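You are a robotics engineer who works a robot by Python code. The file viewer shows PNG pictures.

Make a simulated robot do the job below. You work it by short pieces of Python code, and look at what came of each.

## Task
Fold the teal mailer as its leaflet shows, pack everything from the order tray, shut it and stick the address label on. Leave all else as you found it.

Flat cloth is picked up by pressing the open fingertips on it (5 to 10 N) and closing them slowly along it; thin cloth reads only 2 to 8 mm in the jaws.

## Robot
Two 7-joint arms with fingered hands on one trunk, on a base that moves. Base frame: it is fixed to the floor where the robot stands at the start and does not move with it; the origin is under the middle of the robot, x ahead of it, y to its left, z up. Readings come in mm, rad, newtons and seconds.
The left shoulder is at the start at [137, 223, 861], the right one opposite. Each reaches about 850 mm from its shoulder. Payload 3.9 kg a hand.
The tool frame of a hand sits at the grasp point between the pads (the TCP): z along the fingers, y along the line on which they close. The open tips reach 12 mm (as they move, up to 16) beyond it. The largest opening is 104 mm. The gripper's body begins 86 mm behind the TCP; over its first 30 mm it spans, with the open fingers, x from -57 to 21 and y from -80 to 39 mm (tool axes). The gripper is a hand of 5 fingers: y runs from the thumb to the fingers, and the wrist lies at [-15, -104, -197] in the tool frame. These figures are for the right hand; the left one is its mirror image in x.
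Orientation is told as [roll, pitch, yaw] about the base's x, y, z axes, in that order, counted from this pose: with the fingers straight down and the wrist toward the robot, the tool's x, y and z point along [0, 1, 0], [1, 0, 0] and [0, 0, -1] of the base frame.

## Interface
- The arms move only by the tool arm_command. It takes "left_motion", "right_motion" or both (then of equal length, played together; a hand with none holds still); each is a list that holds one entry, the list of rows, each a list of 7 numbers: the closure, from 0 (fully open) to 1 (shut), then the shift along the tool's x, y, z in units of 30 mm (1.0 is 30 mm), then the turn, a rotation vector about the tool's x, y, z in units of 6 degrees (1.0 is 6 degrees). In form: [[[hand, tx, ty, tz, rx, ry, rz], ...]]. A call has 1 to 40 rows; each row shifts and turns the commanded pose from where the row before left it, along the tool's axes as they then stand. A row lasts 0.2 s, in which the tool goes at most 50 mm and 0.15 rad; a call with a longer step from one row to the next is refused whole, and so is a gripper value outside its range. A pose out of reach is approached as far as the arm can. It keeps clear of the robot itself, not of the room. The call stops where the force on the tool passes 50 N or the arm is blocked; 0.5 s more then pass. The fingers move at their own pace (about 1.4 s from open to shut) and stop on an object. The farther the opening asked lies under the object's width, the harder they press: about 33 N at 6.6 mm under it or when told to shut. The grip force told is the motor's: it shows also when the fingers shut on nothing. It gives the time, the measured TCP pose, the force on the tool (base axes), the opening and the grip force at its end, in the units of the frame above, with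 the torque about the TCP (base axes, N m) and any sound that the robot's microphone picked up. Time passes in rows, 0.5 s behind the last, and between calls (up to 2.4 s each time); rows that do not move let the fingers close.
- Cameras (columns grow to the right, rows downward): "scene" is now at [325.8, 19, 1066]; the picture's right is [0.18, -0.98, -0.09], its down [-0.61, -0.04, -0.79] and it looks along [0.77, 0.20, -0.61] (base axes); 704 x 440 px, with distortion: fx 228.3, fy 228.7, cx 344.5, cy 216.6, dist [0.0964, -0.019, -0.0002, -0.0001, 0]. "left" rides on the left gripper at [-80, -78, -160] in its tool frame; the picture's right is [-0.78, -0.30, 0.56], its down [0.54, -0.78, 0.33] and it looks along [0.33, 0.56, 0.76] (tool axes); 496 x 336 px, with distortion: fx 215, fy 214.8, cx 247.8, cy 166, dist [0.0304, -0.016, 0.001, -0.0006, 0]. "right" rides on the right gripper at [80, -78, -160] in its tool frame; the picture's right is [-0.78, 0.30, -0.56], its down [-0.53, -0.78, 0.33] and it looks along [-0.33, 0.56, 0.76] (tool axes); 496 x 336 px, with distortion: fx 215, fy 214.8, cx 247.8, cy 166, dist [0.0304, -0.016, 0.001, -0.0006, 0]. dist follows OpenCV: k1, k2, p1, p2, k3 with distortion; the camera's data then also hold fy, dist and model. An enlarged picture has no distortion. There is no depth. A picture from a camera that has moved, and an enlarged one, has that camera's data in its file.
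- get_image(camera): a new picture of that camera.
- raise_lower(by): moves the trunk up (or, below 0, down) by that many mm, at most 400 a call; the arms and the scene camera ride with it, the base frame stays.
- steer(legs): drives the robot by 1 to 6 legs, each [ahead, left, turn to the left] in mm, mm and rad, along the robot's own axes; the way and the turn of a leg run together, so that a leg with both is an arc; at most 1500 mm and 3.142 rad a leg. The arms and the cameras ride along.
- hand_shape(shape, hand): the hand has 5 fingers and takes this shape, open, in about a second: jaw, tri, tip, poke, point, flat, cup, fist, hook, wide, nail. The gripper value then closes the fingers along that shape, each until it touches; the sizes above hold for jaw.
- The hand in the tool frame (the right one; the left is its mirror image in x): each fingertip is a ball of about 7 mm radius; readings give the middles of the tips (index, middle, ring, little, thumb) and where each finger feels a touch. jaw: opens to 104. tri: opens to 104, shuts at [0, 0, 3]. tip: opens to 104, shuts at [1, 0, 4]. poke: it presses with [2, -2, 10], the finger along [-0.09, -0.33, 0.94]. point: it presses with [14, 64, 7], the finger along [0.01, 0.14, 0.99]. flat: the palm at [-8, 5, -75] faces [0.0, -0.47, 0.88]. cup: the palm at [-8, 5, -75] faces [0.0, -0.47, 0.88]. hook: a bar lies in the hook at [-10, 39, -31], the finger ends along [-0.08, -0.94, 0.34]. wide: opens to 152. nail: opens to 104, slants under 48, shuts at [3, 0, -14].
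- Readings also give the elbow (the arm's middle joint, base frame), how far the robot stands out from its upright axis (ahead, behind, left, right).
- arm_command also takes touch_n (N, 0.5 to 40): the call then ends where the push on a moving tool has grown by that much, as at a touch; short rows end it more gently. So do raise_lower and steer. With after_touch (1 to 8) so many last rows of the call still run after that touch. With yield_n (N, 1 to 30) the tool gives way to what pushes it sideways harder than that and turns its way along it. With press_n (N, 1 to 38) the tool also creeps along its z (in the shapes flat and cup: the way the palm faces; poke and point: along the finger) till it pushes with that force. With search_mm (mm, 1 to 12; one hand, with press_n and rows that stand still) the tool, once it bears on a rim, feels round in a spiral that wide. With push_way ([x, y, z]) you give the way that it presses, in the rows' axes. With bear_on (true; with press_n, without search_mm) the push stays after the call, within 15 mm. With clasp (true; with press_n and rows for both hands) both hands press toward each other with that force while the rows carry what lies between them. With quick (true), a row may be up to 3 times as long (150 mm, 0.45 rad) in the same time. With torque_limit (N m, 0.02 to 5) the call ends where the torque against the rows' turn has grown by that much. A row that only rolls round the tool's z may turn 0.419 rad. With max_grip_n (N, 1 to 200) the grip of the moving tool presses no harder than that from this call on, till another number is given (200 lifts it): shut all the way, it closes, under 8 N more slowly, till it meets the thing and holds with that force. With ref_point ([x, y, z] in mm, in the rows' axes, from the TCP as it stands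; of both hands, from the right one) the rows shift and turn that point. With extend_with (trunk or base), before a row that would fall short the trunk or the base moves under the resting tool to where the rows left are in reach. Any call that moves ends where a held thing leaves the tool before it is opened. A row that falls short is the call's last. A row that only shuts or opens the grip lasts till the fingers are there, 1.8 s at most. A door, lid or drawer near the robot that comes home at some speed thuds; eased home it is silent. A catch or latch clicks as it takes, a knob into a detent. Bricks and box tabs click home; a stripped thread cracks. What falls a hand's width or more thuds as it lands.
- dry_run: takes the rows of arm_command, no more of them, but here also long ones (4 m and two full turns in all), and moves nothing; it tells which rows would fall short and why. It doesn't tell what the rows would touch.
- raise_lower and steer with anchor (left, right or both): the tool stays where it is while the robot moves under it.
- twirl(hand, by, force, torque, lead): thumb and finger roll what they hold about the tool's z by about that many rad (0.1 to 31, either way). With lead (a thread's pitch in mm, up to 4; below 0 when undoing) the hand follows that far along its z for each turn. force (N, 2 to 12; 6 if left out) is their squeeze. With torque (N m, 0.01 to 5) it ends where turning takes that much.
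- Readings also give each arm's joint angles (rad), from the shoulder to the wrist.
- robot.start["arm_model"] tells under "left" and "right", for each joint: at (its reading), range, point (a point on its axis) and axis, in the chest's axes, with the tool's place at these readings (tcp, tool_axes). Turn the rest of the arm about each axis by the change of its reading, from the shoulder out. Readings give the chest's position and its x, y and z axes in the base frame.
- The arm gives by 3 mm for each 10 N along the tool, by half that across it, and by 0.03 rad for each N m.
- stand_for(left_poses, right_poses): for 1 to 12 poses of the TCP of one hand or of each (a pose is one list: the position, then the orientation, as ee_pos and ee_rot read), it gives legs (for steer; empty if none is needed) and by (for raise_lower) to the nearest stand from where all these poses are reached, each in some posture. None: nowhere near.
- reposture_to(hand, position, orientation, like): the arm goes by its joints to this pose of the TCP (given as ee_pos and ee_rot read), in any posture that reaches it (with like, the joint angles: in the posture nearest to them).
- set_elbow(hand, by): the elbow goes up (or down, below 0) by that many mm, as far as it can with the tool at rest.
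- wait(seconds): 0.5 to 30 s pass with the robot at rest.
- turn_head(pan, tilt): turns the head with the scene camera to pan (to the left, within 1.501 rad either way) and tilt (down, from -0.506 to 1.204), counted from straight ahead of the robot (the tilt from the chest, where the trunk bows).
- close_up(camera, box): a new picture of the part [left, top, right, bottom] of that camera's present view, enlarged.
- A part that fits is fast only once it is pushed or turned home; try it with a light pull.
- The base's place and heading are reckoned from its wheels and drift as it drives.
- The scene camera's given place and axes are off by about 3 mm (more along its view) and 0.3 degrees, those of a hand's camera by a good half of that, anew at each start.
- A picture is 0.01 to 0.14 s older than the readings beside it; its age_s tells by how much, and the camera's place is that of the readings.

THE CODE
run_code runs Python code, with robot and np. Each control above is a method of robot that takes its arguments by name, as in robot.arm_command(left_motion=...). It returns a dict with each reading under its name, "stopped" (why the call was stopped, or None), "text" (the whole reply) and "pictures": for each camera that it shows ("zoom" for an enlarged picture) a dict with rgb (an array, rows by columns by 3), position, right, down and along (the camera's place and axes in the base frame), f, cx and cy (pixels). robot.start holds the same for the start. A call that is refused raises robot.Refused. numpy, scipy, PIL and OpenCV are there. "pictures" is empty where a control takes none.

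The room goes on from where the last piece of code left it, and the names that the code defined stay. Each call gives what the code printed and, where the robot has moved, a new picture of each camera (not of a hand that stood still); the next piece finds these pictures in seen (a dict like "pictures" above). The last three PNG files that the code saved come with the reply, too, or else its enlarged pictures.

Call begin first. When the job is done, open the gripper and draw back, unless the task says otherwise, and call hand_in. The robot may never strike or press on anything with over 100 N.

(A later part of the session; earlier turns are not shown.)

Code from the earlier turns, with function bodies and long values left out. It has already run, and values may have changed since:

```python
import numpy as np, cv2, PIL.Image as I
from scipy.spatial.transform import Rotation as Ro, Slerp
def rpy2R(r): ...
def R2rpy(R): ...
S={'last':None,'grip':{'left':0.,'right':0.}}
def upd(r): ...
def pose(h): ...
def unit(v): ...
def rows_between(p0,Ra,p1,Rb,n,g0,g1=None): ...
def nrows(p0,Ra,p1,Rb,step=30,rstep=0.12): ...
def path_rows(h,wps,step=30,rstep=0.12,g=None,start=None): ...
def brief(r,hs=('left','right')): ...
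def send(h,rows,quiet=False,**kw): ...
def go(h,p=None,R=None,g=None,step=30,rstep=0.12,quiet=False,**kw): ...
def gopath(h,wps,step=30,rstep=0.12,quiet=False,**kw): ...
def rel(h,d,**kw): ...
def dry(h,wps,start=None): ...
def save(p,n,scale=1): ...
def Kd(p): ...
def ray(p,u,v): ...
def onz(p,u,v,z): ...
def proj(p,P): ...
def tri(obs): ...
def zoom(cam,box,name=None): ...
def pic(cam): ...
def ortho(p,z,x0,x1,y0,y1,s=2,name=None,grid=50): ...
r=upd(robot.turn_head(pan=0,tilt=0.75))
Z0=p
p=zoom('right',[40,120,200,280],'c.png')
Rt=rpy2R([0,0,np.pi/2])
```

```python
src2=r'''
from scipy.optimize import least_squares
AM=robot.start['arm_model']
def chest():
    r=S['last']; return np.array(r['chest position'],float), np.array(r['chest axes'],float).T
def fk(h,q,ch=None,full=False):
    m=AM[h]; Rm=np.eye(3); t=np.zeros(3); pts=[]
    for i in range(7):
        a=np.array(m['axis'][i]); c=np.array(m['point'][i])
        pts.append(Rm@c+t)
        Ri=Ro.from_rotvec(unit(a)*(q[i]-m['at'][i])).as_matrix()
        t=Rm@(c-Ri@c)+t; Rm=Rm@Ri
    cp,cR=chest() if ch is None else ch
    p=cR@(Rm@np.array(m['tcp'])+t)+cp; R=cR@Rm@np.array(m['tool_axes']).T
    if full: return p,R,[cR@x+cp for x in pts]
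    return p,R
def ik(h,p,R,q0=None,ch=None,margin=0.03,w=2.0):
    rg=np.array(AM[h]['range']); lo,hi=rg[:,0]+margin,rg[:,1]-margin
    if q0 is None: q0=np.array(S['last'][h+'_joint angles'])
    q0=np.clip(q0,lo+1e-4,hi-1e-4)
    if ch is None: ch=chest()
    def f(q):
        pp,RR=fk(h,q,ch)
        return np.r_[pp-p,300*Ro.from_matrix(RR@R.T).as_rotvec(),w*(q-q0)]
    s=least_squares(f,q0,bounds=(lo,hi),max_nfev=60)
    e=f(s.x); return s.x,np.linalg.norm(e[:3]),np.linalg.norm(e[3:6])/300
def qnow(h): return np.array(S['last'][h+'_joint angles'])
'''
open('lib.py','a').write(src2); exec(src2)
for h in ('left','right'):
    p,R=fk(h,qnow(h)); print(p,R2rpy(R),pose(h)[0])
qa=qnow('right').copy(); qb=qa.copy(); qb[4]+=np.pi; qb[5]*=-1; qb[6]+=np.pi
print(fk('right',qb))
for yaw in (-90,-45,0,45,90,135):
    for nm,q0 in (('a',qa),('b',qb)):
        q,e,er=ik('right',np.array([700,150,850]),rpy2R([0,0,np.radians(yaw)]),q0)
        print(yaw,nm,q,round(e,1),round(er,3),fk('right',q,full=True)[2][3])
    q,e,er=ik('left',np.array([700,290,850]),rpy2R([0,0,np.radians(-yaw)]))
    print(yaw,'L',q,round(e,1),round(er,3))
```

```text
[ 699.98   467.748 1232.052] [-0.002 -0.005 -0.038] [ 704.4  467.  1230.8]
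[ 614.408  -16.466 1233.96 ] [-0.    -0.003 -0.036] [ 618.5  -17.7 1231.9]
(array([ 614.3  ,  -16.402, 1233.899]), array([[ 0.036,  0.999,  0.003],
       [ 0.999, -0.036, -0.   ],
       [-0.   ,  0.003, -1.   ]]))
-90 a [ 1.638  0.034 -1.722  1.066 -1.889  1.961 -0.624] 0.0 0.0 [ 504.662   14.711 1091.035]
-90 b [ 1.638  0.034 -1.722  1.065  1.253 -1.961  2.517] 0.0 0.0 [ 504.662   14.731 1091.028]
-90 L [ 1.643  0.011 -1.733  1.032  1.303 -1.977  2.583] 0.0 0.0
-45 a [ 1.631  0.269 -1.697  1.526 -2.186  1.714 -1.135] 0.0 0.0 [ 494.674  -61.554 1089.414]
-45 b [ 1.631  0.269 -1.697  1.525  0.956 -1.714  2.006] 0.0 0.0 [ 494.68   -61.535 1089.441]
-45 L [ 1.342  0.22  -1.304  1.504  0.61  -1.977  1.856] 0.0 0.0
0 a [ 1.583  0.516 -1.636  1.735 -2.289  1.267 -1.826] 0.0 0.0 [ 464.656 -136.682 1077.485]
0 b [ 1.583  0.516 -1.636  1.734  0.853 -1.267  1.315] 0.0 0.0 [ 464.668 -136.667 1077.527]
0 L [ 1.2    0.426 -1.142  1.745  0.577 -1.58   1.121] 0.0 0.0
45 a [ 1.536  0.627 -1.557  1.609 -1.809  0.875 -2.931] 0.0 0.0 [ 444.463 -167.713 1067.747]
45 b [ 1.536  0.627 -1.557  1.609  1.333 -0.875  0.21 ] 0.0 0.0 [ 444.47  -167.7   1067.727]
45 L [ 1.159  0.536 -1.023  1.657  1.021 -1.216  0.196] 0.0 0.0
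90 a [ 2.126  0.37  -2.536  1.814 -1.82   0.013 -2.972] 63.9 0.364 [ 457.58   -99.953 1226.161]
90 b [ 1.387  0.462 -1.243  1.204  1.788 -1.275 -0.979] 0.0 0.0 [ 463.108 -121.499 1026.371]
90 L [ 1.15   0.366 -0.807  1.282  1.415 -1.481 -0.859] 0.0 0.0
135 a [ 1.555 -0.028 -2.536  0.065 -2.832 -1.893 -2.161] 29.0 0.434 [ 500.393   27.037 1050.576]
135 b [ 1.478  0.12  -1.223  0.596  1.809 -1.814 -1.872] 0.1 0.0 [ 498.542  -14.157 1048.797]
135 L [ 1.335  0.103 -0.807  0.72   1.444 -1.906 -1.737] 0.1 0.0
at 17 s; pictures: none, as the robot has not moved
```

```python
q,e,er=ik('right',np.array([620,120,1020]),rpy2R([0,0,np.pi/2]),qb); print(q,e,er)
qa=qnow('right')
for t in np.linspace(0,1,9): print(fk('right',qa+(q-qa)*t)[0])
try:
    r=upd(robot.reposture_to(hand='right',position=[620,120,1020],orientation=[0,0,np.pi/2],like=[float(x) for x in q])); brief(r); print(qnow('right'))
except robot.Refused as e: print('refused',e)
```

```text
[ 1.616  0.671 -1.132  1.581  1.938 -1.469 -0.652] 0.01849929260935904 9.038505334679455e-05
[ 614.408  -16.466 1233.96 ]
[ 595.639  120.53  1248.715]
[ 566.598  200.989 1332.584]
[ 590.61   199.976 1433.204]
[ 680.874  145.616 1469.428]
[ 784.075   93.39  1395.865]
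[ 822.18    81.807 1242.112]
[ 756.554  104.574 1092.092]
[ 619.987  120.01  1020.008]
left pos [703.9, 467.1, 1230.3] rot [-0.003, -0.001, -0.039] F [-0.2, 0.0, 0.7] T [0.01, -0.03, -0.02] w 103.7 gf 0.1
right pos [618.5, 120.1, 1020.8] rot [0.0, 0.001, 1.57] F [-0.4, 0.3, 0.3] T [0.01, 0.0, -0.02] w 103.6 gf 0.1
  stopped: None | 
[ 1.609  0.672 -1.103  1.602  1.927 -1.484 -0.63 ]
at 23 s; pictures: scene, right
```

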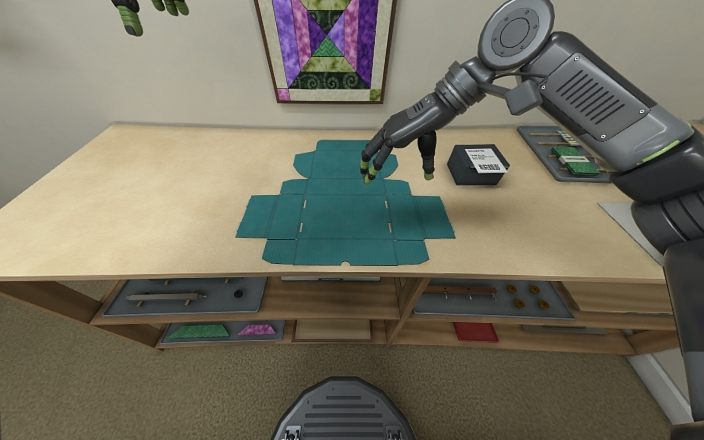

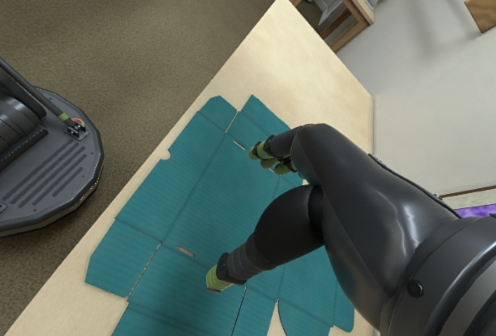

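```python
src3=r'''
def plane_view(p,O,U,V,u0,u1,v0,v1,s=3,grid=20):
    us=np.arange(u0,u1,1/s); vs=np.arange(v0,v1,1/s)
    Vv,Uu=np.meshgrid(vs,us,indexing='ij')
    P=np.array(O)+Uu.ravel()[:,None]*np.array(U)+Vv.ravel()[:,None]*np.array(V)-np.array(p['position'])
    C=np.stack([P@np.array(p['right']),P@np.array(p['down']),P@np.array(p['along'])],1)
    K,d=Kd(p); x=C[:,0]/C[:,2]; y=C[:,1]/C[:,2]; r2=x*x+y*y
    k=1+d[0]*r2+d[1]*r2*r2
    u=K[0,0]*x*k+K[0,2]; v=K[1,1]*y*k+K[1,2]
    im=cv2.remap(p['rgb'],u.reshape(Uu.shape).astype('f4'),v.reshape(Uu.shape).astype('f4'),cv2.INTER_CUBIC).copy()
    if grid:
        for gu in np.arange(np.ceil(u0/grid)*grid,u1,grid):
            cv2.putText(im,str(int(gu)),(int((gu-u0)*s),12),0,0.35,(255,0,0),1)
            for gv in np.arange(np.ceil(v0/grid)*grid,v1,grid):
                cv2.drawMarker(im,(int((gu-u0)*s),int((gv-v0)*s)),(255,0,0),0,5,1)
        for gv in np.arange(np.ceil(v0/grid)*grid,v1,grid):
            cv2.putText(im,str(int(gv)),(0,int((gv-v0)*s)),0,0.35,(255,0,0),1)
    return im
CAM={}
def zoom_at(cam,P,half,name=None):
    p=pic(cam); u,v=proj(p,P)[0]
    d=np.linalg.norm(np.array(P)-p['position']); hh=half/d*p['f']
    H,W=p['rgb'].shape[:2]; hw=hh*W/H
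    b=[max(0,u-hw),max(0,v-hh),min(W,u+hw),min(H,v+hh)]
    return zoom(cam,b,name)
def grip(h,g,n=1,quiet=True,**kw):
    return send(h,[[g,0,0,0,0,0,0]]*n,quiet,**kw)
def shape(h,s):
    r=upd(robot.hand_shape(shape=s,hand=h)); S['grip'][h]=0.; return r
'''
open('lib.py','a').write(src3); exec(src3)
Rv=Ro.from_euler('y',0.55).as_matrix()@rpy2R([0,0,np.pi/2])
go('right',[600,238,1100],Rv)
upd(robot.turn_head(pan=0,tilt=0.45))
def shot(lbl):
    p0,R=pose('right')
    z=zoom_at('scene',p0+R@np.array([0,0,-45]),100)
    im=plane_view(z,p0,-R[:,1],R[:,2],-125,100,-140,30,s=2.4)
    cv2.putText(im,lbl,(30,40),0,0.8,(0,0,255),2)
    print(lbl,S['last']['right_fingertips'],S['last']['right_width'])
    return im
ims=[]
for s,gs in (('jaw',[0,1]),('poke',[0]),('point',[0]),('flat',[0]),('hook',[0]),('nail',[0,0.55,0.75,1]),('tip',[1]),('fist',[0])):
    shape('right',s)
    for g in gs:
        if g: grip('right',g)
        ims.append(shot(f'{s} {g}'))
I.fromarray(np.vstack([np.hstack(ims[0:2]),np.hstack(ims[2:4]),np.hstack(ims[4:6])])).save('a.png')
I.fromarray(np.vstack([np.hstack(ims[6:8]),np.hstack(ims[8:10]),np.hstack(ims[10:12])])).save('b.png')
```

```text
right pos [602.5, 238.5, 1102.6] rot [0.547, -0.002, 1.57] F [0.5, 0.1, 0.5] T [0.03, -0.01, -0.03] w 103.6 gf 0.1
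  stopped: None | right joints allow a turn about the tool's z of: [2.443, -0.524]
jaw 0 [[5.0, 58.0, 2.4], [-10.2, 59.4, 3.8], [-28.4, 59.7, 0.4], [-42.8, 57.3, -19.7], [-0.4, -59.5, 2.5]] 103.6
jaw 1 [[7.7, 2.1, 4.5], [-12.7, 0.8, 3.9], [-27.0, 4.2, -0.3], [-42.6, 5.8, -11.9], [-0.2, 2.2, -0.2]] 0.0
poke 0 [[1.3, 6.5, 4.8], [-9.4, -2.9, -45.1], [-25.3, -6.4, -52.4], [-38.7, -8.8, -56.3], [11.1, 0.7, -40.3]] 0.0
point 0 [[12.7, 60.5, 1.7], [-8.6, -8.2, -52.1], [-25.1, -9.1, -57.0], [-37.0, -10.8, -60.8], [18.3, 32.9, -25.6]] 0.0
flat 0 [[11.6, 94.4, -20.7], [-11.1, 102.8, -15.7], [-32.1, 88.4, -14.7], [-53.4, 65.4, -26.4], [43.7, 56.3, -46.4]] 0.0
hook 0 [[7.8, 33.8, -16.2], [-9.8, 38.1, -10.1], [-28.1, 35.3, -13.8], [-46.5, 26.4, -27.6], [47.7, 49.0, -42.1]] 40.0
nail 0 [[-0.1, 55.9, 3.2], [-9.4, -2.9, -45.3], [-25.2, -5.9, -51.0], [-37.1, -8.1, -58.0], [8.0, -54.2, 2.4]] 94.2
nail 0.55 [[0.5, 29.9, -13.9], [-9.1, -3.8, -46.7], [-24.3, -6.6, -55.2], [-35.9, -8.4, -62.7], [1.1, -30.9, -13.4]] 46.4
nail 0.75 [[2.4, 20.1, -13.9], [-9.1, -3.8, -46.7], [-24.3, -6.6, -55.2], [-37.1, -7.4, -61.3], [3.3, -20.8, -14.8]] 24.6
nail 1 [[4.7, 3.6, -13.4], [-9.1, -3.8, -46.7], [-24.3, -6.6, -55.2], [-35.9, -8.5, -61.8], [2.9, -7.0, -15.6]] 0.3
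tip 1 [[1.8, 3.4, 4.2], [-9.5, -4.0, -48.3], [-25.4, -7.8, -55.5], [-36.3, -7.6, -63.1], [0.0, -6.9, 3.3]] 0.2
fist 0 [[5.8, -6.1, -56.1], [-10.5, -7.6, -54.7], [-24.7, -9.8, -58.0], [-37.5, -9.8, -62.1], [21.2, 22.7, -21.2]] 0.2
at 50 s; pictures: scene, right, a.png, b.png
```

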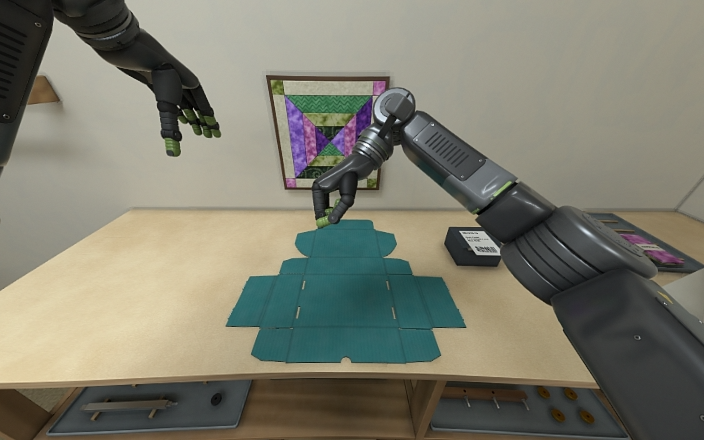

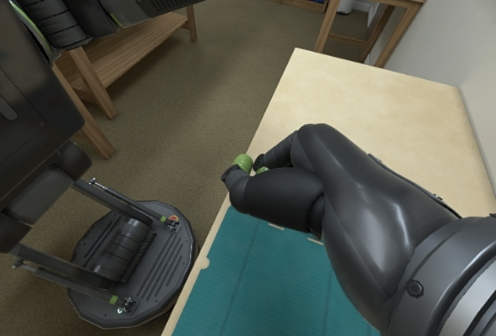

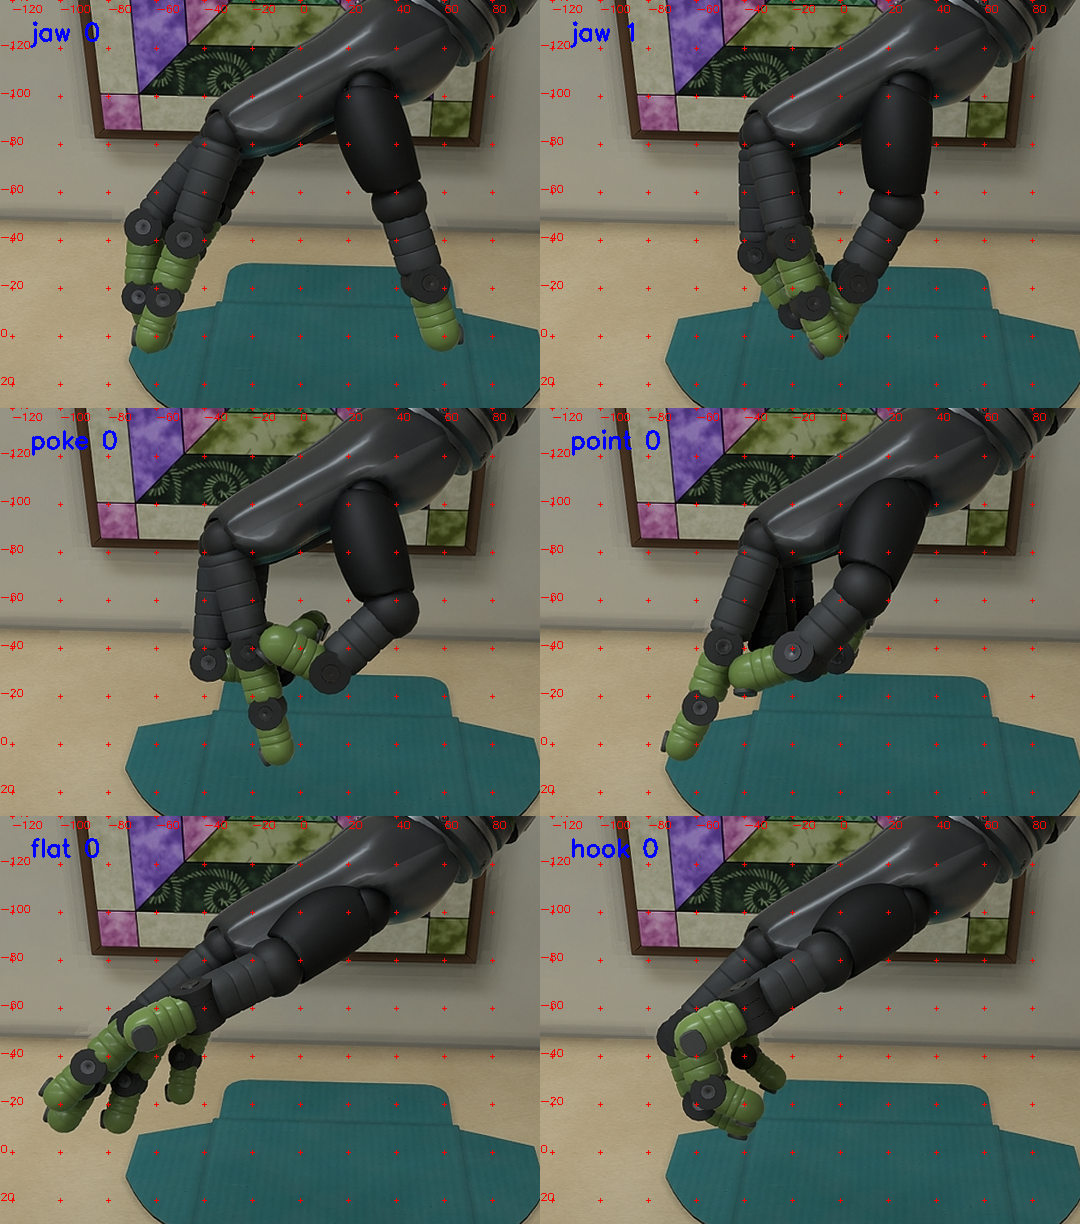

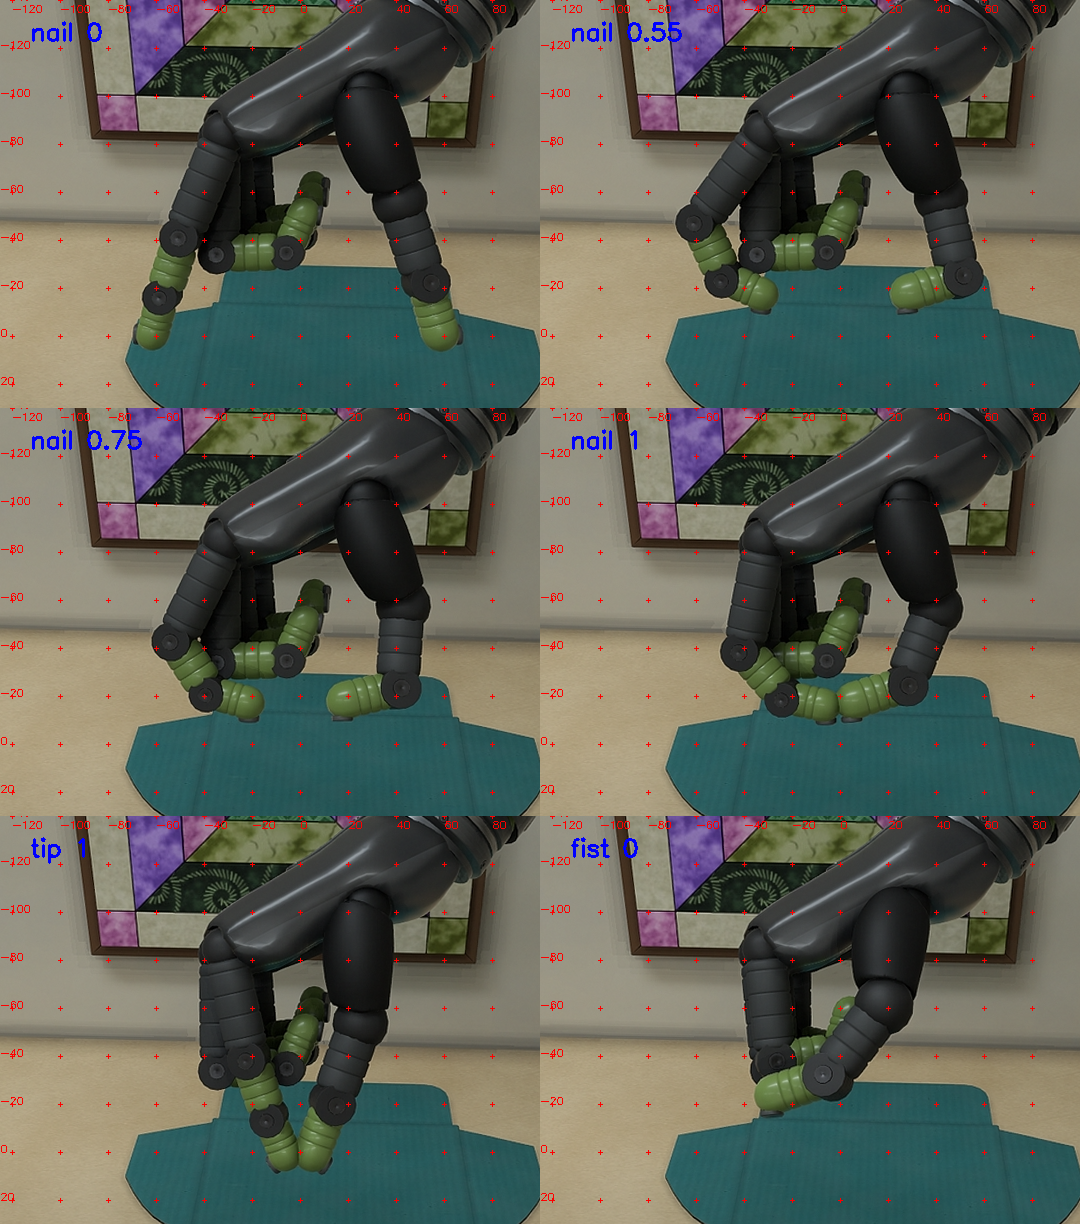

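```python
src4=r'''
BX={'c':np.array([704.5,218.5]),'yaw':-0.040,'z':822.}
def Rz(a): return Ro.from_euler('z',a).as_matrix()
def B(u,v,w=0.): return np.r_[BX['c'],BX['z']]+Rz(BX['yaw'])@np.array([u,v,w],float)
def Bi(P): return Rz(-BX['yaw'])@(np.array(P,float)-np.r_[BX['c'],BX['z']])
def BR(yaw=0,tx=0,ty=0):
    # yaw in the box frame (deg); then tilts about the tool's own x and y (deg)
    return rpy2R([0,0,BX['yaw']+np.radians(yaw)])@Ro.from_euler('x',tx,degrees=True).as_matrix()@Ro.from_euler('y',ty,degrees=True).as_matrix()
def tips(h):
    p,R=pose(h); return np.array([p+R@np.array(t) for t in S['last'][h+'_fingertips']])
def tipsB(h): return np.array([Bi(t) for t in tips(h)])
'''
open('lib.py','a').write(src4); exec(src4)
go('right',[560,20,1000],BR(0),quiet=True)
shape('right','nail'); grip('right',0.56)
shape('left','tip'); grip('left',0.3)
upd(robot.turn_head(pan=0,tilt=0.8))
print(dry('left',[(B(25,65,150),BR(-90)),(B(25,65,20),None)]))
gopath('left',[(B(25,65,150),BR(-90)),(B(25,65,30),None)])
r=rel('left',[0,0,-30],step=3,touch_n=3)
print(tips('left')); print(r['text'])
```

```text
every row is in reach
left fingertips at the last pose, as now bent (base frame): [[731.0, 241.0, 839.0], [742.0, 288.0, 890.0], [758.0, 290.0, 899.0], [769.0, 290.0, 905.0], [734.0, 328.0, 840.0]]
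left pos [731.0, 283.2, 853.2] rot [0.006, 0.005, -1.611] F [-0.8, 0.1, 0.6] T [-0.02, -0.04, 0.02] w 70.3 gf 0.1
  stopped: None | left joints allow a turn about the tool's z of: [0.698, -3.491]
left pos [733.5, 282.9, 834.3] rot [0.004, -0.001, -1.613] F [0.2, 0.4, 2.5] T [-0.11, 0.03, -0.02] w 73.9 gf 0.1
  stopped: stopped in row 9 (left hand): the force on the tool changed by as much as was asked; the commanded pose now lies on the row's line, as far along as the tool got | left_touch: [[-3.0, 48.3, 12.3], -, -, -, -] ; left joints allow a turn about the tool's z of: [0.698, -3.491] ; stopped in row 9 (left hand): the force on the tool changed by as much as was asked; the commanded pose now lies on the row's line, as far along as the tool got
[[732.194 239.712 830.045]
 [742.649 285.964 881.433]
 [759.138 288.579 890.395]
 [769.13  288.663 895.635]
 [735.862 326.737 831.558]]
clock: 68.5
left_ee_pos: [733.5, 282.9, 834.3]
left_ee_rot: [0.004, -0.001, -1.613]
left_contact_force: [0.2, 0.4, 2.5]
left_ft_torque: [-0.11, 0.03, -0.02]
left_width: 73.9
left_grasp_force: 0.1
left_shape: tip
left_fingertips: [[0.5, 43.2, 4.3], [9.2, -3.4, -47.1], [25.6, -6.7, -56.0], [35.6, -7.2, -61.2], [0.5, -43.9, 2.7]]
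left_touch: [[-3.0, 48.3, 12.3], -, -, -, -]
left_joint angles: [1.25, 0.321, -0.934, 1.066, 1.515, -1.414, -1.012]
left_elbow: [493.5, 540.0, 986.7]
right_ee_pos: [558.2, 20.6, 997.5]
right_ee_rot: [0.007, 0.003, -0.041]
right_contact_force: [0.1, -0.4, -0.3]
right_ft_torque: [0.03, 0.0, 0.02]
right_width: 44.4
right_grasp_force: 0.1
right_shape: nail
right_fingertips: [[0.2, 29.8, -14.6], [-9.0, -3.9, -47.4], [-25.3, -6.4, -56.9], [-37.0, -8.8, -61.8], [1.0, -31.1, -14.4]]
right_joint angles: [1.838, 1.072, -1.391, 2.325, 1.239, -1.541, 1.244]
right_elbow: [339.8, -265.6, 1136.6]
left joints allow a turn about the tool's z of: [0.698, -3.491]
trunk travel left (down, up): [-224.0, 168.0]
robot x, y, heading: [148.1, 244.6, -0.039]
stands out: [648.0, 405.0, 391.0, 567.0]
chest position: [149.9, 242.0, 1107.5]
chest axes: [[0.9939, -0.0376, -0.1034], [0.0379, 0.9993, 0.0008], [0.1033, -0.0047, 0.9946]]
head pan, tilt: [0.0, 0.801]
stopped in row 9 (left hand): the force on the tool changed by as much as was asked; the commanded pose now lies on the row's line, as far along as the tool got
at 69 s; pictures: scene, right, left
```

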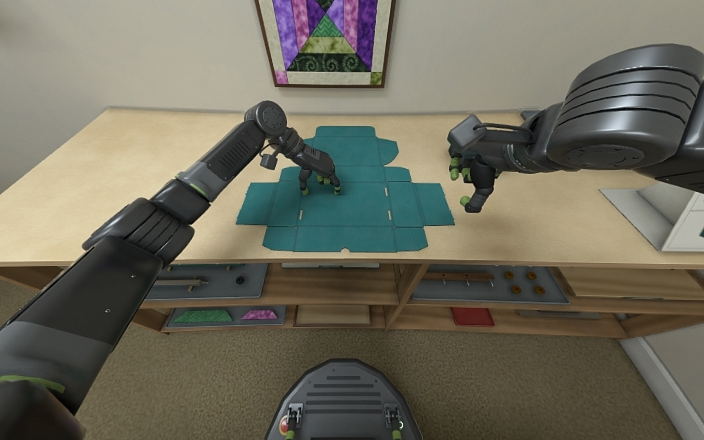

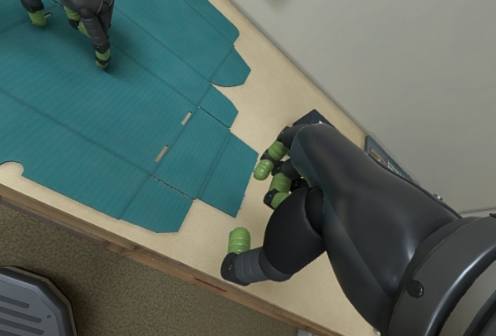

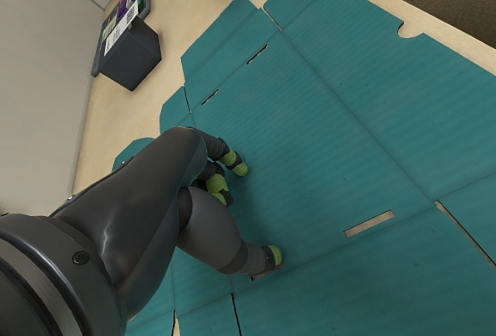

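```python
r=send('left',[[0.3,0,0,0,0,0,0]]*6,press_n=8,bear_on=True)
def at_tip(P,R,t): return np.array(P)-R@np.array(t,float)
Rr=BR(0,-4)
th=np.array(S['last']['right_fingertips'][4])
tgt=at_tip(B(-171,-70,25),Rr,th)
print(dry('right',[(tgt+[0,0,60],Rr),(tgt,None)]))
gopath('right',[(tgt+[0,0,60],Rr),(tgt,None)])
r=rel('right',[0,0,-25],step=2,touch_n=2.5)
print(tipsB('right'))
z=zoom_at('right',tips('right')[4],30,'a.png')
z=zoom_at('left',tips('right')[4],40,'b.png')
```

```text
left pos [731.8, 283.8, 833.9] rot [0.005, -0.008, -1.614] F [-1.9, 1.5, 7.7] T [-0.31, 0.03, -0.17] w 73.9 gf 0.1
  stopped: None | left_mean force: [-1.23, 0.39, 6.26] ; left_still pressing with: 8 ; left_touch: [[-3.3, 48.5, 10.9], -, -, -, [4.0, -48.5, 11.1]] ; right_mean force: [-0.12, 0.05, 0.16] ; left joints allow a turn about the tool's z of: [0.698, -3.491]
every row is in reach
right fingertips at the last pose, as now bent (base frame): [[593.0, 153.0, 851.0], [557.0, 144.0, 881.0], [552.0, 129.0, 890.0], [550.0, 118.0, 896.0], [532.0, 155.0, 847.0]]
right pos [564.5, 153.7, 836.1] rot [0.002, -0.07, -0.04] F [0.9, 0.2, -0.2] T [-0.01, 0.01, -0.01] w 44.4 gf 0.1
  stopped: None | left_still pressing with: 8 ; left_touch: [[-3.2, 47.8, 10.7], -, -, -, [-0.2, -44.3, 10.3]] ; right joints allow a turn about the tool's z of: [1.396, -4.363]
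right pos [564.4, 154.0, 814.7] rot [0.001, -0.068, -0.04] F [0.5, 0.7, -0.3] T [-0.02, 0.02, 0.0] w 44.4 gf 0.0
  stopped: stopped in row 13 (right hand): the force on the tool changed by as much as was asked; the commanded pose now lies on the row's line, as far along as the tool got | left_still pressing with: 8 ; left_touch: [[-2.7, 48.0, 11.2], -, -, -, [0.0, -44.9, 9.8]] ; right joints allow a turn about the tool's z of: [1.396, -1.222] ; stopped in row 13 (right hand): the force on the tool changed by as much as was asked; the commanded pose now lies on the row's line, as far along as the tool got
[[-108.67   -69.866    9.291]
 [-144.52   -79.098   39.716]
 [-147.658  -95.408   49.008]
 [-150.385 -107.113   53.722]
 [-169.415  -69.065    4.955]]
at 76 s; pictures: scene, right, a.png, b.png
```

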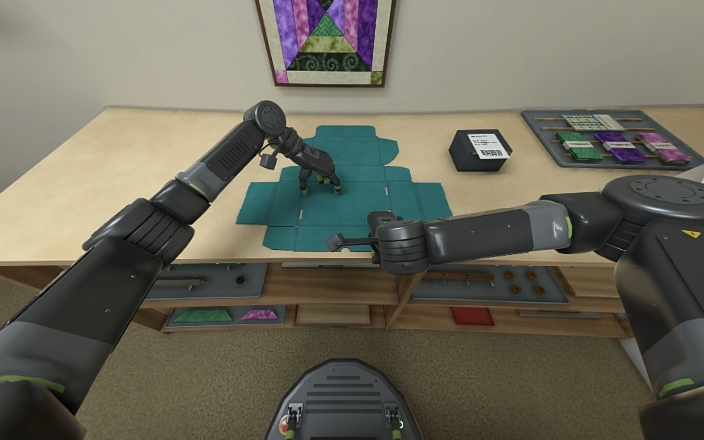

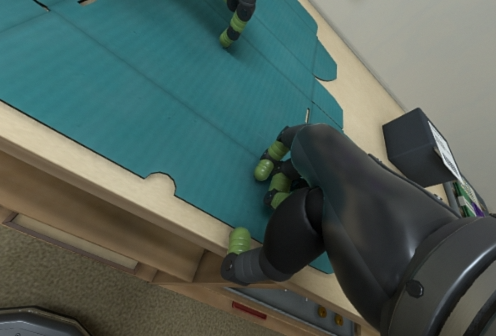

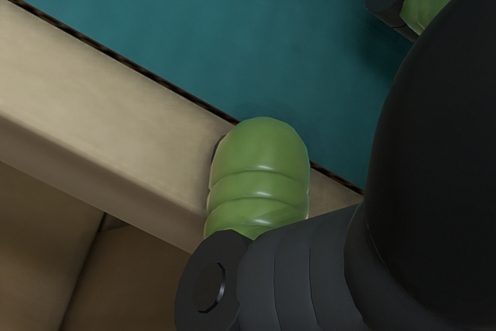

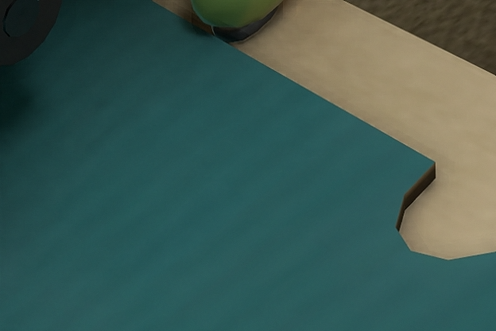

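```python
r=go('right',pose('right')[0]+Rz(BX['yaw'])@np.array([10,0,0]),step=1.5,press_n=2)
print(tipsB('right'))
z=zoom_at('right',tips('right')[4],30,'a.png')
z=zoom_at('left',tips('right')[4],70,'b.png')
```

```text
right pos [573.0, 152.4, 814.7] rot [0.0, -0.068, -0.038] F [-4.8, -1.8, -0.2] T [0.03, -0.05, 0.04] w 45.9 gf 0.1
  stopped: None | left_still pressing with: 8 ; left_touch: [[-2.8, 48.5, 10.8], -, -, -, [1.8, -47.6, 10.3]] ; right_touch: [-, -, -, -, [-2.1, -25.9, -7.2]] ; right joints allow a turn about the tool's z of: [1.396, -1.222]
[[-100.013  -71.048    9.291]
 [-135.845  -80.32    39.725]
 [-138.952  -96.626   49.034]
 [-141.656 -108.332   53.759]
 [-161.3    -70.171    5.518]]
at 78 s; pictures: scene, right, a.png, b.png
```

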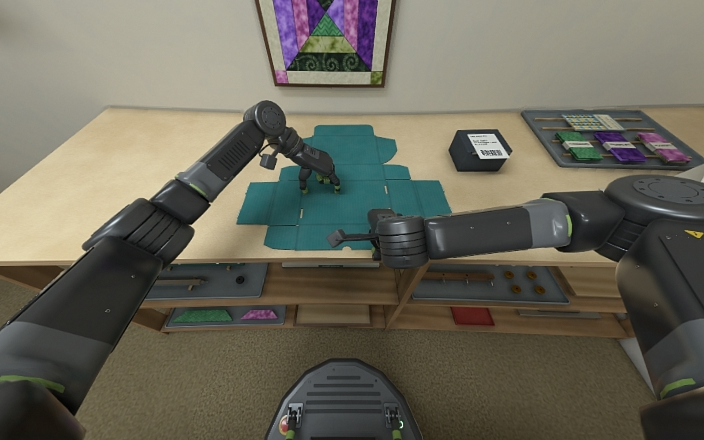

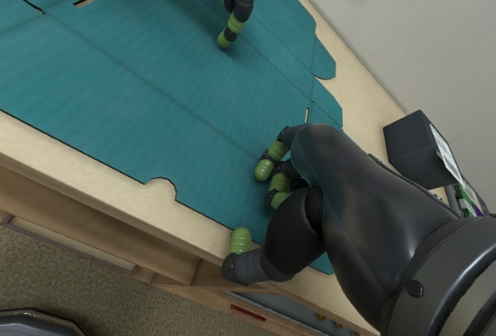

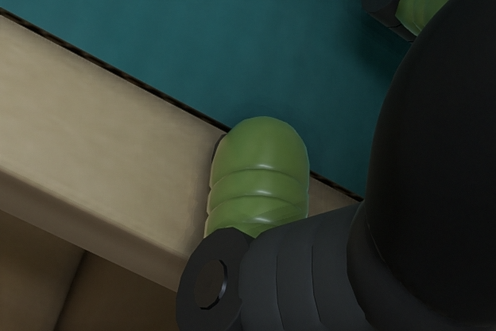

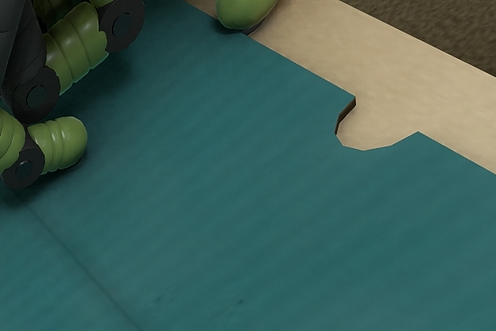

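```python
r=go('right',pose('right')[0]+Rz(BX['yaw'])@np.array([2,0,8]),step=1.5)
print(tipsB('right'))
z=zoom_at('right',tips('right')[4],40,'a.png')
z=zoom_at('left',tips('right')[4]+[0,30,0],90,'b.png')
```

```text
right pos [576.0, 153.1, 823.8] rot [0.002, -0.067, -0.04] F [-0.7, 0.1, -0.4] T [0.01, 0.03, 0.04] w 44.7 gf 0.0
  stopped: None | left_still pressing with: 8 ; left_touch: [[-2.9, 47.8, 11.6], -, -, -, [2.3, -48.4, 10.3]] ; right joints allow a turn about the tool's z of: [1.396, -1.222]
[[ -97.026  -70.316   18.363]
 [-132.845  -79.581   48.814]
 [-135.974  -95.9     58.093]
 [-138.695 -107.61    62.798]
 [-156.679  -68.415   14.163]]
at 80 s; pictures: scene, right, a.png, b.png
```

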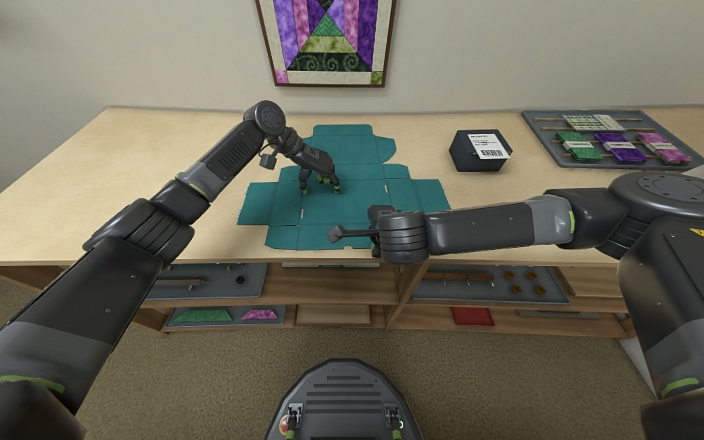

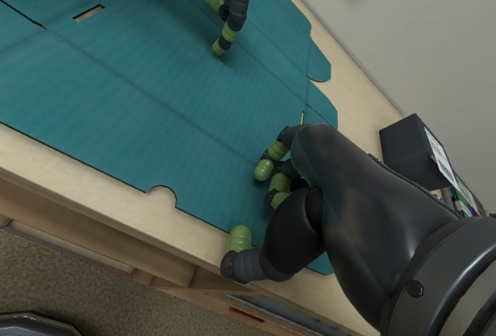

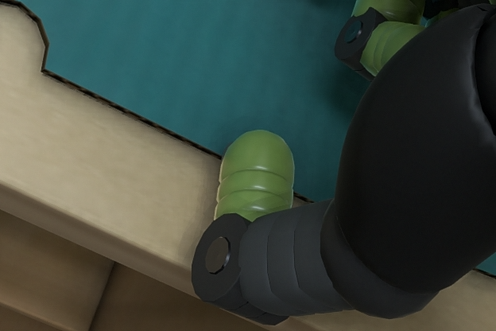

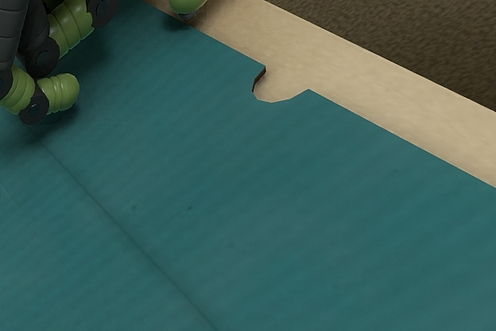

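```python
import time
rel('right',[-10,-80,120],quiet=True)
Rb=Rz(BX['yaw'])
im=plane_view(Z0,B(0,0,1),-Rb[:,1],-Rb[:,0],-300,300,-410,175,s=2,grid=0)
g=im[...,1].astype(float)
m=(im[...,0].astype(int)<im[...,1].astype(int)-20)
def prof_cols(u0,u1):
    a=g[int((410-u1)*2):int((410-u0)*2)].mean(0); return a
def minima(a,off,sgn):
    from scipy.ndimage import gaussian_filter1d as gf
    d=gf(a,1.5)-gf(a,7); out=[]
    for i in range(3,len(a)-3):
        if d[i]==d[i-3:i+4].min() and d[i]<-1.6: out.append((round(sgn*(i/2+off),1),round(d[i],1)))
    return out
for nm,(u0,u1) in dict(front=(-140,-95),floor=(-20,20),back=(95,140),lid=(240,290),tuck=(330,370)).items():
    print(nm,minima(prof_cols(u0,u1),-300,-1))
for nm,(v0,v1) in dict(midL=(30,100),midR=(-100,-30),earL=(140,170),earR=(-170,-140),inL=(230,270),inR=(-270,-230)).items():
    a=g[:,int((300-v1)*2):int((300-v0)*2)].mean(1); print(nm,minima(a,-410,-1))
e=np.clip((g-60)*4.5,0,255).astype('u1'); e=np.dstack([e]*3).copy()
for u in range(-150,400,50):
    for v in range(-250,300,50): cv2.drawMarker(e,(int((300-v)*2),int((410-u)*2)),(255,0,0),0,7,1)
I.fromarray(e).save('a.png')
```

```text
front [(202.5, np.float64(-20.4)), (125.5, np.float64(-5.0)), (-123.0, np.float64(-5.6)), (-200.0, np.float64(-19.3)), (-295.5, np.float64(-10.7))]
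floor [(285.0, np.float64(-19.1)), (212.0, np.float64(-3.8)), (205.0, np.float64(-4.1)), (128.5, np.float64(-5.1)), (-126.5, np.float64(-5.4)), (-202.5, np.float64(-3.5)), (-209.5, np.float64(-4.3)), (-282.0, np.float64(-17.8))]
back [(202.5, np.float64(-23.3)), (125.5, np.float64(-5.9)), (-123.5, np.float64(-5.0)), (-200.5, np.float64(-20.7))]
lid [(183.0, np.float64(-22.3)), (117.0, np.float64(-4.5)), (-2.0, np.float64(-1.6)), (-116.0, np.float64(-4.3)), (-181.5, np.float64(-23.2))]
tuck [(111.0, np.float64(-20.3)), (103.0, np.float64(-1.8)), (-110.0, np.float64(-19.2))]
midL [(392.0, np.float64(-20.5)), (322.5, np.float64(-3.9)), (160.0, np.float64(-4.8)), (83.5, np.float64(-5.0)), (-82.5, np.float64(-4.7)), (-159.0, np.float64(-47.6))]
midR [(399.5, np.float64(-2.2)), (391.5, np.float64(-19.6)), (322.5, np.float64(-3.7)), (159.5, np.float64(-4.9)), (83.0, np.float64(-5.0)), (-83.0, np.float64(-4.9)), (-159.5, np.float64(-45.1))]
earL [(298.5, np.float64(-6.5)), (204.5, np.float64(-1.7)), (172.5, np.float64(-1.9)), (155.0, np.float64(-24.3)), (86.5, np.float64(-36.3)), (-84.5, np.float64(-37.6)), (-154.5, np.float64(-29.9))]
earR [(296.5, np.float64(-6.6)), (175.0, np.float64(-1.7)), (172.0, np.float64(-2.0)), (153.5, np.float64(-21.1)), (85.5, np.float64(-36.1)), (-85.5, np.float64(-44.1)), (-155.5, np.float64(-35.8))]
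inL [(78.5, np.float64(-25.0)), (-78.0, np.float64(-43.6))]
inR [(76.5, np.float64(-21.9)), (-79.5, np.float64(-40.9))]
at 82 s; pictures: scene, right, a.png
```

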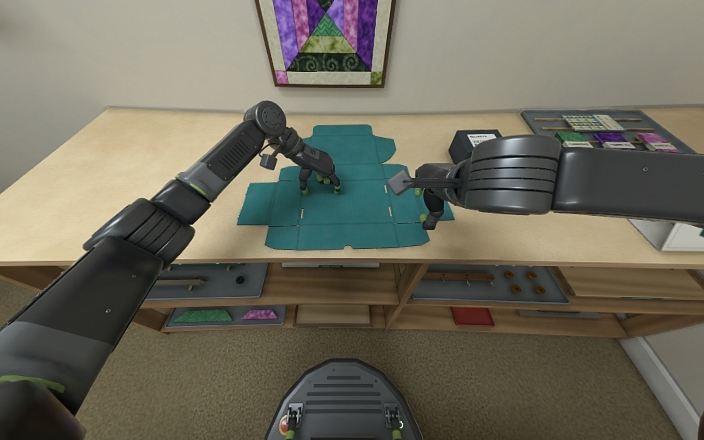

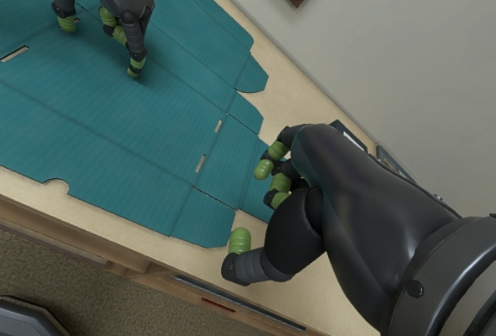

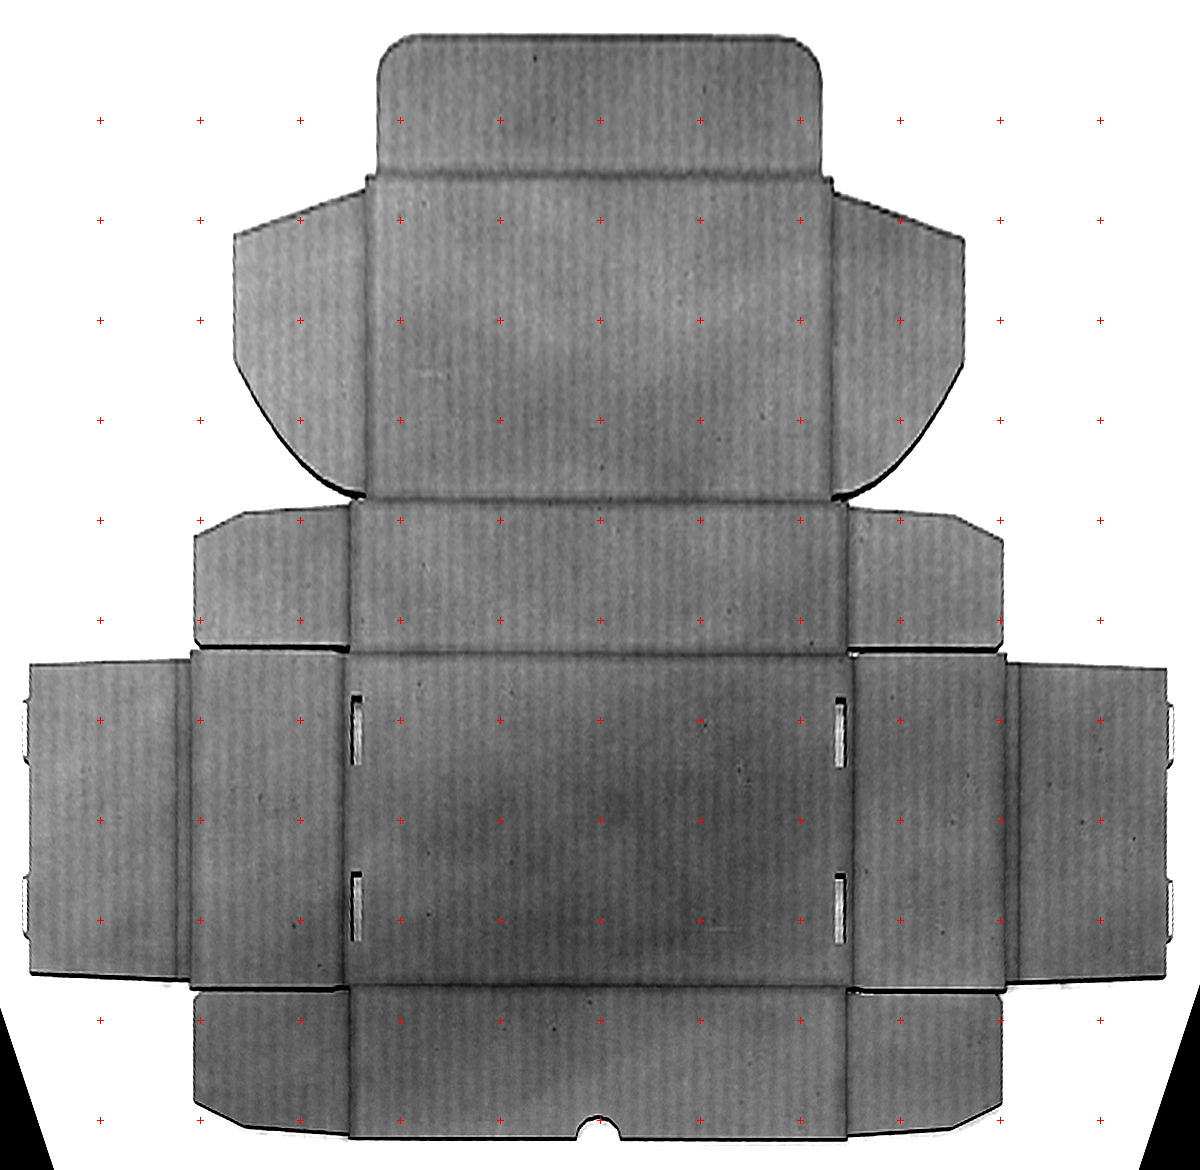

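```python
src5=r'''
ANG=dict(F=0,K=0,eFL=0,eFR=0,eKL=0,eKR=0,sL=0,sR=0,aL=0,aR=0,bL=0,bR=0,lid=0,dL=0,dR=0,t=0,tilt=0)
def Hn(p,ax,deg):
    T=np.eye(4); R=Ro.from_rotvec(np.array(ax,float)*np.radians(deg)).as_matrix(); p=np.array([p[0],p[1],0.]); T[:3,:3]=R; T[:3,3]=p-R@p; return T
def frames(A=None):
    A={**ANG,**(A or {})}; T={}
    T['floor']=Hn((83,0),(0,1,0),A['tilt'])
    T['F']=T['floor']@Hn((-83,0),(0,1,0),A['F']); T['K']=T['floor']@Hn((83,0),(0,-1,0),A['K'])
    T['lid']=T['K']@Hn((160,0),(0,-1,0),A['lid']); T['t']=T['lid']@Hn((322.5,0),(0,-1,0),A['t'])
    for s,g in (('L',1),('R',-1)):
        T['eF'+s]=T['F']@Hn((0,g*124.3),(g,0,0),A['eF'+s]); T['eK'+s]=T['K']@Hn((0,g*124.3),(g,0,0),A['eK'+s])
        T['s'+s]=T['floor']@Hn((0,g*127.5),(g,0,0),A['s'+s]); T['a'+s]=T['s'+s]@Hn((0,g*204),(g,0,0),A['a'+s]); T['b'+s]=T['a'+s]@Hn((0,g*211),(g,0,0),A['b'+s])
        T['d'+s]=T['lid']@Hn((0,g*116.5),(g,0,0),A['d'+s])
    return T
POLY={'floor':[(-83,-127.5),(-83,127.5),(83,127.5),(83,-127.5)],
'F':[(-83,-124.3),(-159,-124.3),(-159,-11),(-151,-8),(-148,0),(-151,8),(-159,11),(-159,124.3),(-83,124.3)],
'K':[(83,-124.3),(160,-124.3),(160,124.3),(83,124.3)],
'lid':[(160,-116.5),(322.5,-116.5),(322.5,116.5),(160,116.5)],
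't':[(322.5,-111),(372,-111),(386,-105),(392,-91),(392,91),(386,105),(372,111),(322.5,111)]}
for s,g in (('L',1),('R',-1)):
    for w,k in (('F',-1),('K',1)):
        POLY['e'+w+s]=[(k*a,g*b) for a,b in [(85.5,124.3),(85.5,198),(89,202),(141,202),(153,177),(157,124.3)]]
    POLY['s'+s]=[(a,g*b) for a,b in [(-84,127.5),(-84,204),(84,204),(84,127.5)]]
    POLY['a'+s]=[(a,g*b) for a,b in [(-80.5,204),(-80,211),(80,211),(80.5,204)]]
    POLY['b'+s]=[(a,g*b) for a,b in [(-80,211),(-77.5,284),(77.5,284),(80,211)]]
    POLY['d'+s]=[(a,g*b) for a,b in [(161,116.5),(163,127),(172,143),(195,164),(228,182.5),(291,182.5),(315,116.5)]]
SLOTS=[[(k*a,g*b) for a,b in [(26,118.5),(62,118.5),(62,123),(26,123)]] for k in (1,-1) for g in (1,-1)]
def pp(panel,u,v,n=0,A=None,T=None):
    # a point of a panel (flat coordinates; n toward its inner face) in the base frame
    T=(T or frames(A))[panel]; q=T@np.array([u,v,n,1.]); return B(q[0],q[1],q[2]-1)
def polys(A=None):
    T=frames(A); return {k:np.array([pp(k,u,v,0,T=T) for u,v in P]) for k,P in POLY.items()}
def dens(P,step=6):
    out=[]
    for a,b in zip(P,np.roll(P,-1,0)):
        n=max(1,int(np.linalg.norm(b-a)/step)); out+=[a+(b-a)*i/n for i in range(n)]
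    return np.array(out)
def overlay(p,name=None,A=None,scale=1.6,only=None,bright=1.0):
    im=cv2.resize(p['rgb'],None,fx=scale,fy=scale,interpolation=cv2.INTER_CUBIC)
    if bright!=1: im=np.clip(255*(im/255.)**(1/bright),0,255).astype('u1')
    PL=polys(A); T=frames(A)
    for i,sl in enumerate(SLOTS): PL['slot%d'%i]=np.array([pp('floor',u,v,1,T=T) for u,v in sl])
    for k,P in PL.items():
        if only and k not in only: continue
        D=dens(P,4); ok=(D-p['position'])@p['along']>0.35*np.linalg.norm(D-p['position'],axis=1)
        if not ok.any(): continue
        for x,y in (proj(p,D[ok])+0.5)*scale-0.5: cv2.circle(im,(int(round(x)),int(round(y))),1,(255,60,0),-1)
    if name: I.fromarray(im).save(name)
    return im
def teal(rgb):
    a=cv2.GaussianBlur(rgb,(0,0),0.7).astype(float)+1; r,g,b=a[...,0],a[...,1],a[...,2]
    return (r<0.72*g)&(b>0.8*g)&(b<1.35*g)&(g>18)
def sil(p,A=None,sc=2):
    H,W=p['rgb'].shape[:2]; m=np.zeros((H*sc,W*sc),'u1')
    for k,P in polys(A).items():
        D=dens(P,40 if 'dist' in p else 400)
        q=(proj(p,D)+0.5)*sc-0.5
        cv2.fillPoly(m,[np.round(q*16).astype('i4')],255,cv2.LINE_8,4)
    return cv2.resize(m,(W,H),interpolation=cv2.INTER_AREA)/255.
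def wood(rgb):
    a=cv2.GaussianBlur(rgb,(0,0),0.7).astype(float)+1; r,g,b=a[...,0],a[...,1],a[...,2]
    return (r>0.97*g)&(r>70)&(r>b)
def fit(ps,keys=(),pose_free=True,iters=1,verbose=True):
    from scipy.optimize import minimize
    if isinstance(ps,dict): ps=[ps]
    Ws=[teal(p['rgb'])*1.-wood(p['rgb'])*1. for p in ps]
    keys=list(keys)
    def setx(x):
        i=0
        if pose_free: BX['c']=x[:2].copy(); BX['yaw']=x[2]/200; i=3
        for k,v in zip(keys,x[i:]): ANG[k]=float(v)
    def f(x):
        setx(x); return -sum((sil(p)*W).sum() for p,W in zip(ps,Ws))
    x=np.r_[[*BX['c'],BX['yaw']*200] if pose_free else [],[ANG[k] for k in keys]]
    for st in [6,2][:iters+1]:
        s=minimize(f,x,method='Nelder-Mead',options=dict(initial_simplex=np.vstack([x,x+st*np.eye(len(x))]),xatol=0.1,fatol=1,maxfev=500)); x=s.x
    setx(x)
    if verbose: print('fit c',BX['c'],'yaw',round(BX['yaw'],4),{k:round(ANG[k],1) for k in keys},'score',round(-s.fun/sum((W>0).sum() for W in Ws),3))
def boxshot(cam='scene',name=None,pad=12):
    p=pic(cam); q=proj(p,np.vstack(list(polys().values()))); H,W=p['rgb'].shape[:2]
    b=[max(0,q[:,0].min()-pad),max(0,q[:,1].min()-pad),min(W,q[:,0].max()+pad),min(H,q[:,1].max()+pad)]
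    return zoom(cam,b,name)
'''
open('lib.py','a').write(src5); exec(src5)
rel('left',[0,0,25],quiet=True); grip('left',0)
go('right',[520,-80,1000],quiet=True)
z=boxshot()
t0=time.time(); fit(z); print(time.time()-t0)
overlay(z,'a.png')
print(onz(pic('scene'),250,262,820),onz(pic('scene'),450,263,820))
```

```text
fit c [711.811 217.471] yaw -0.0021 {} score 0.988
1.1635737419128418
[529.761 446.445 820.   ] [509.761 -14.746 820.   ]
at 94 s; pictures: scene, right, left, a.png
```

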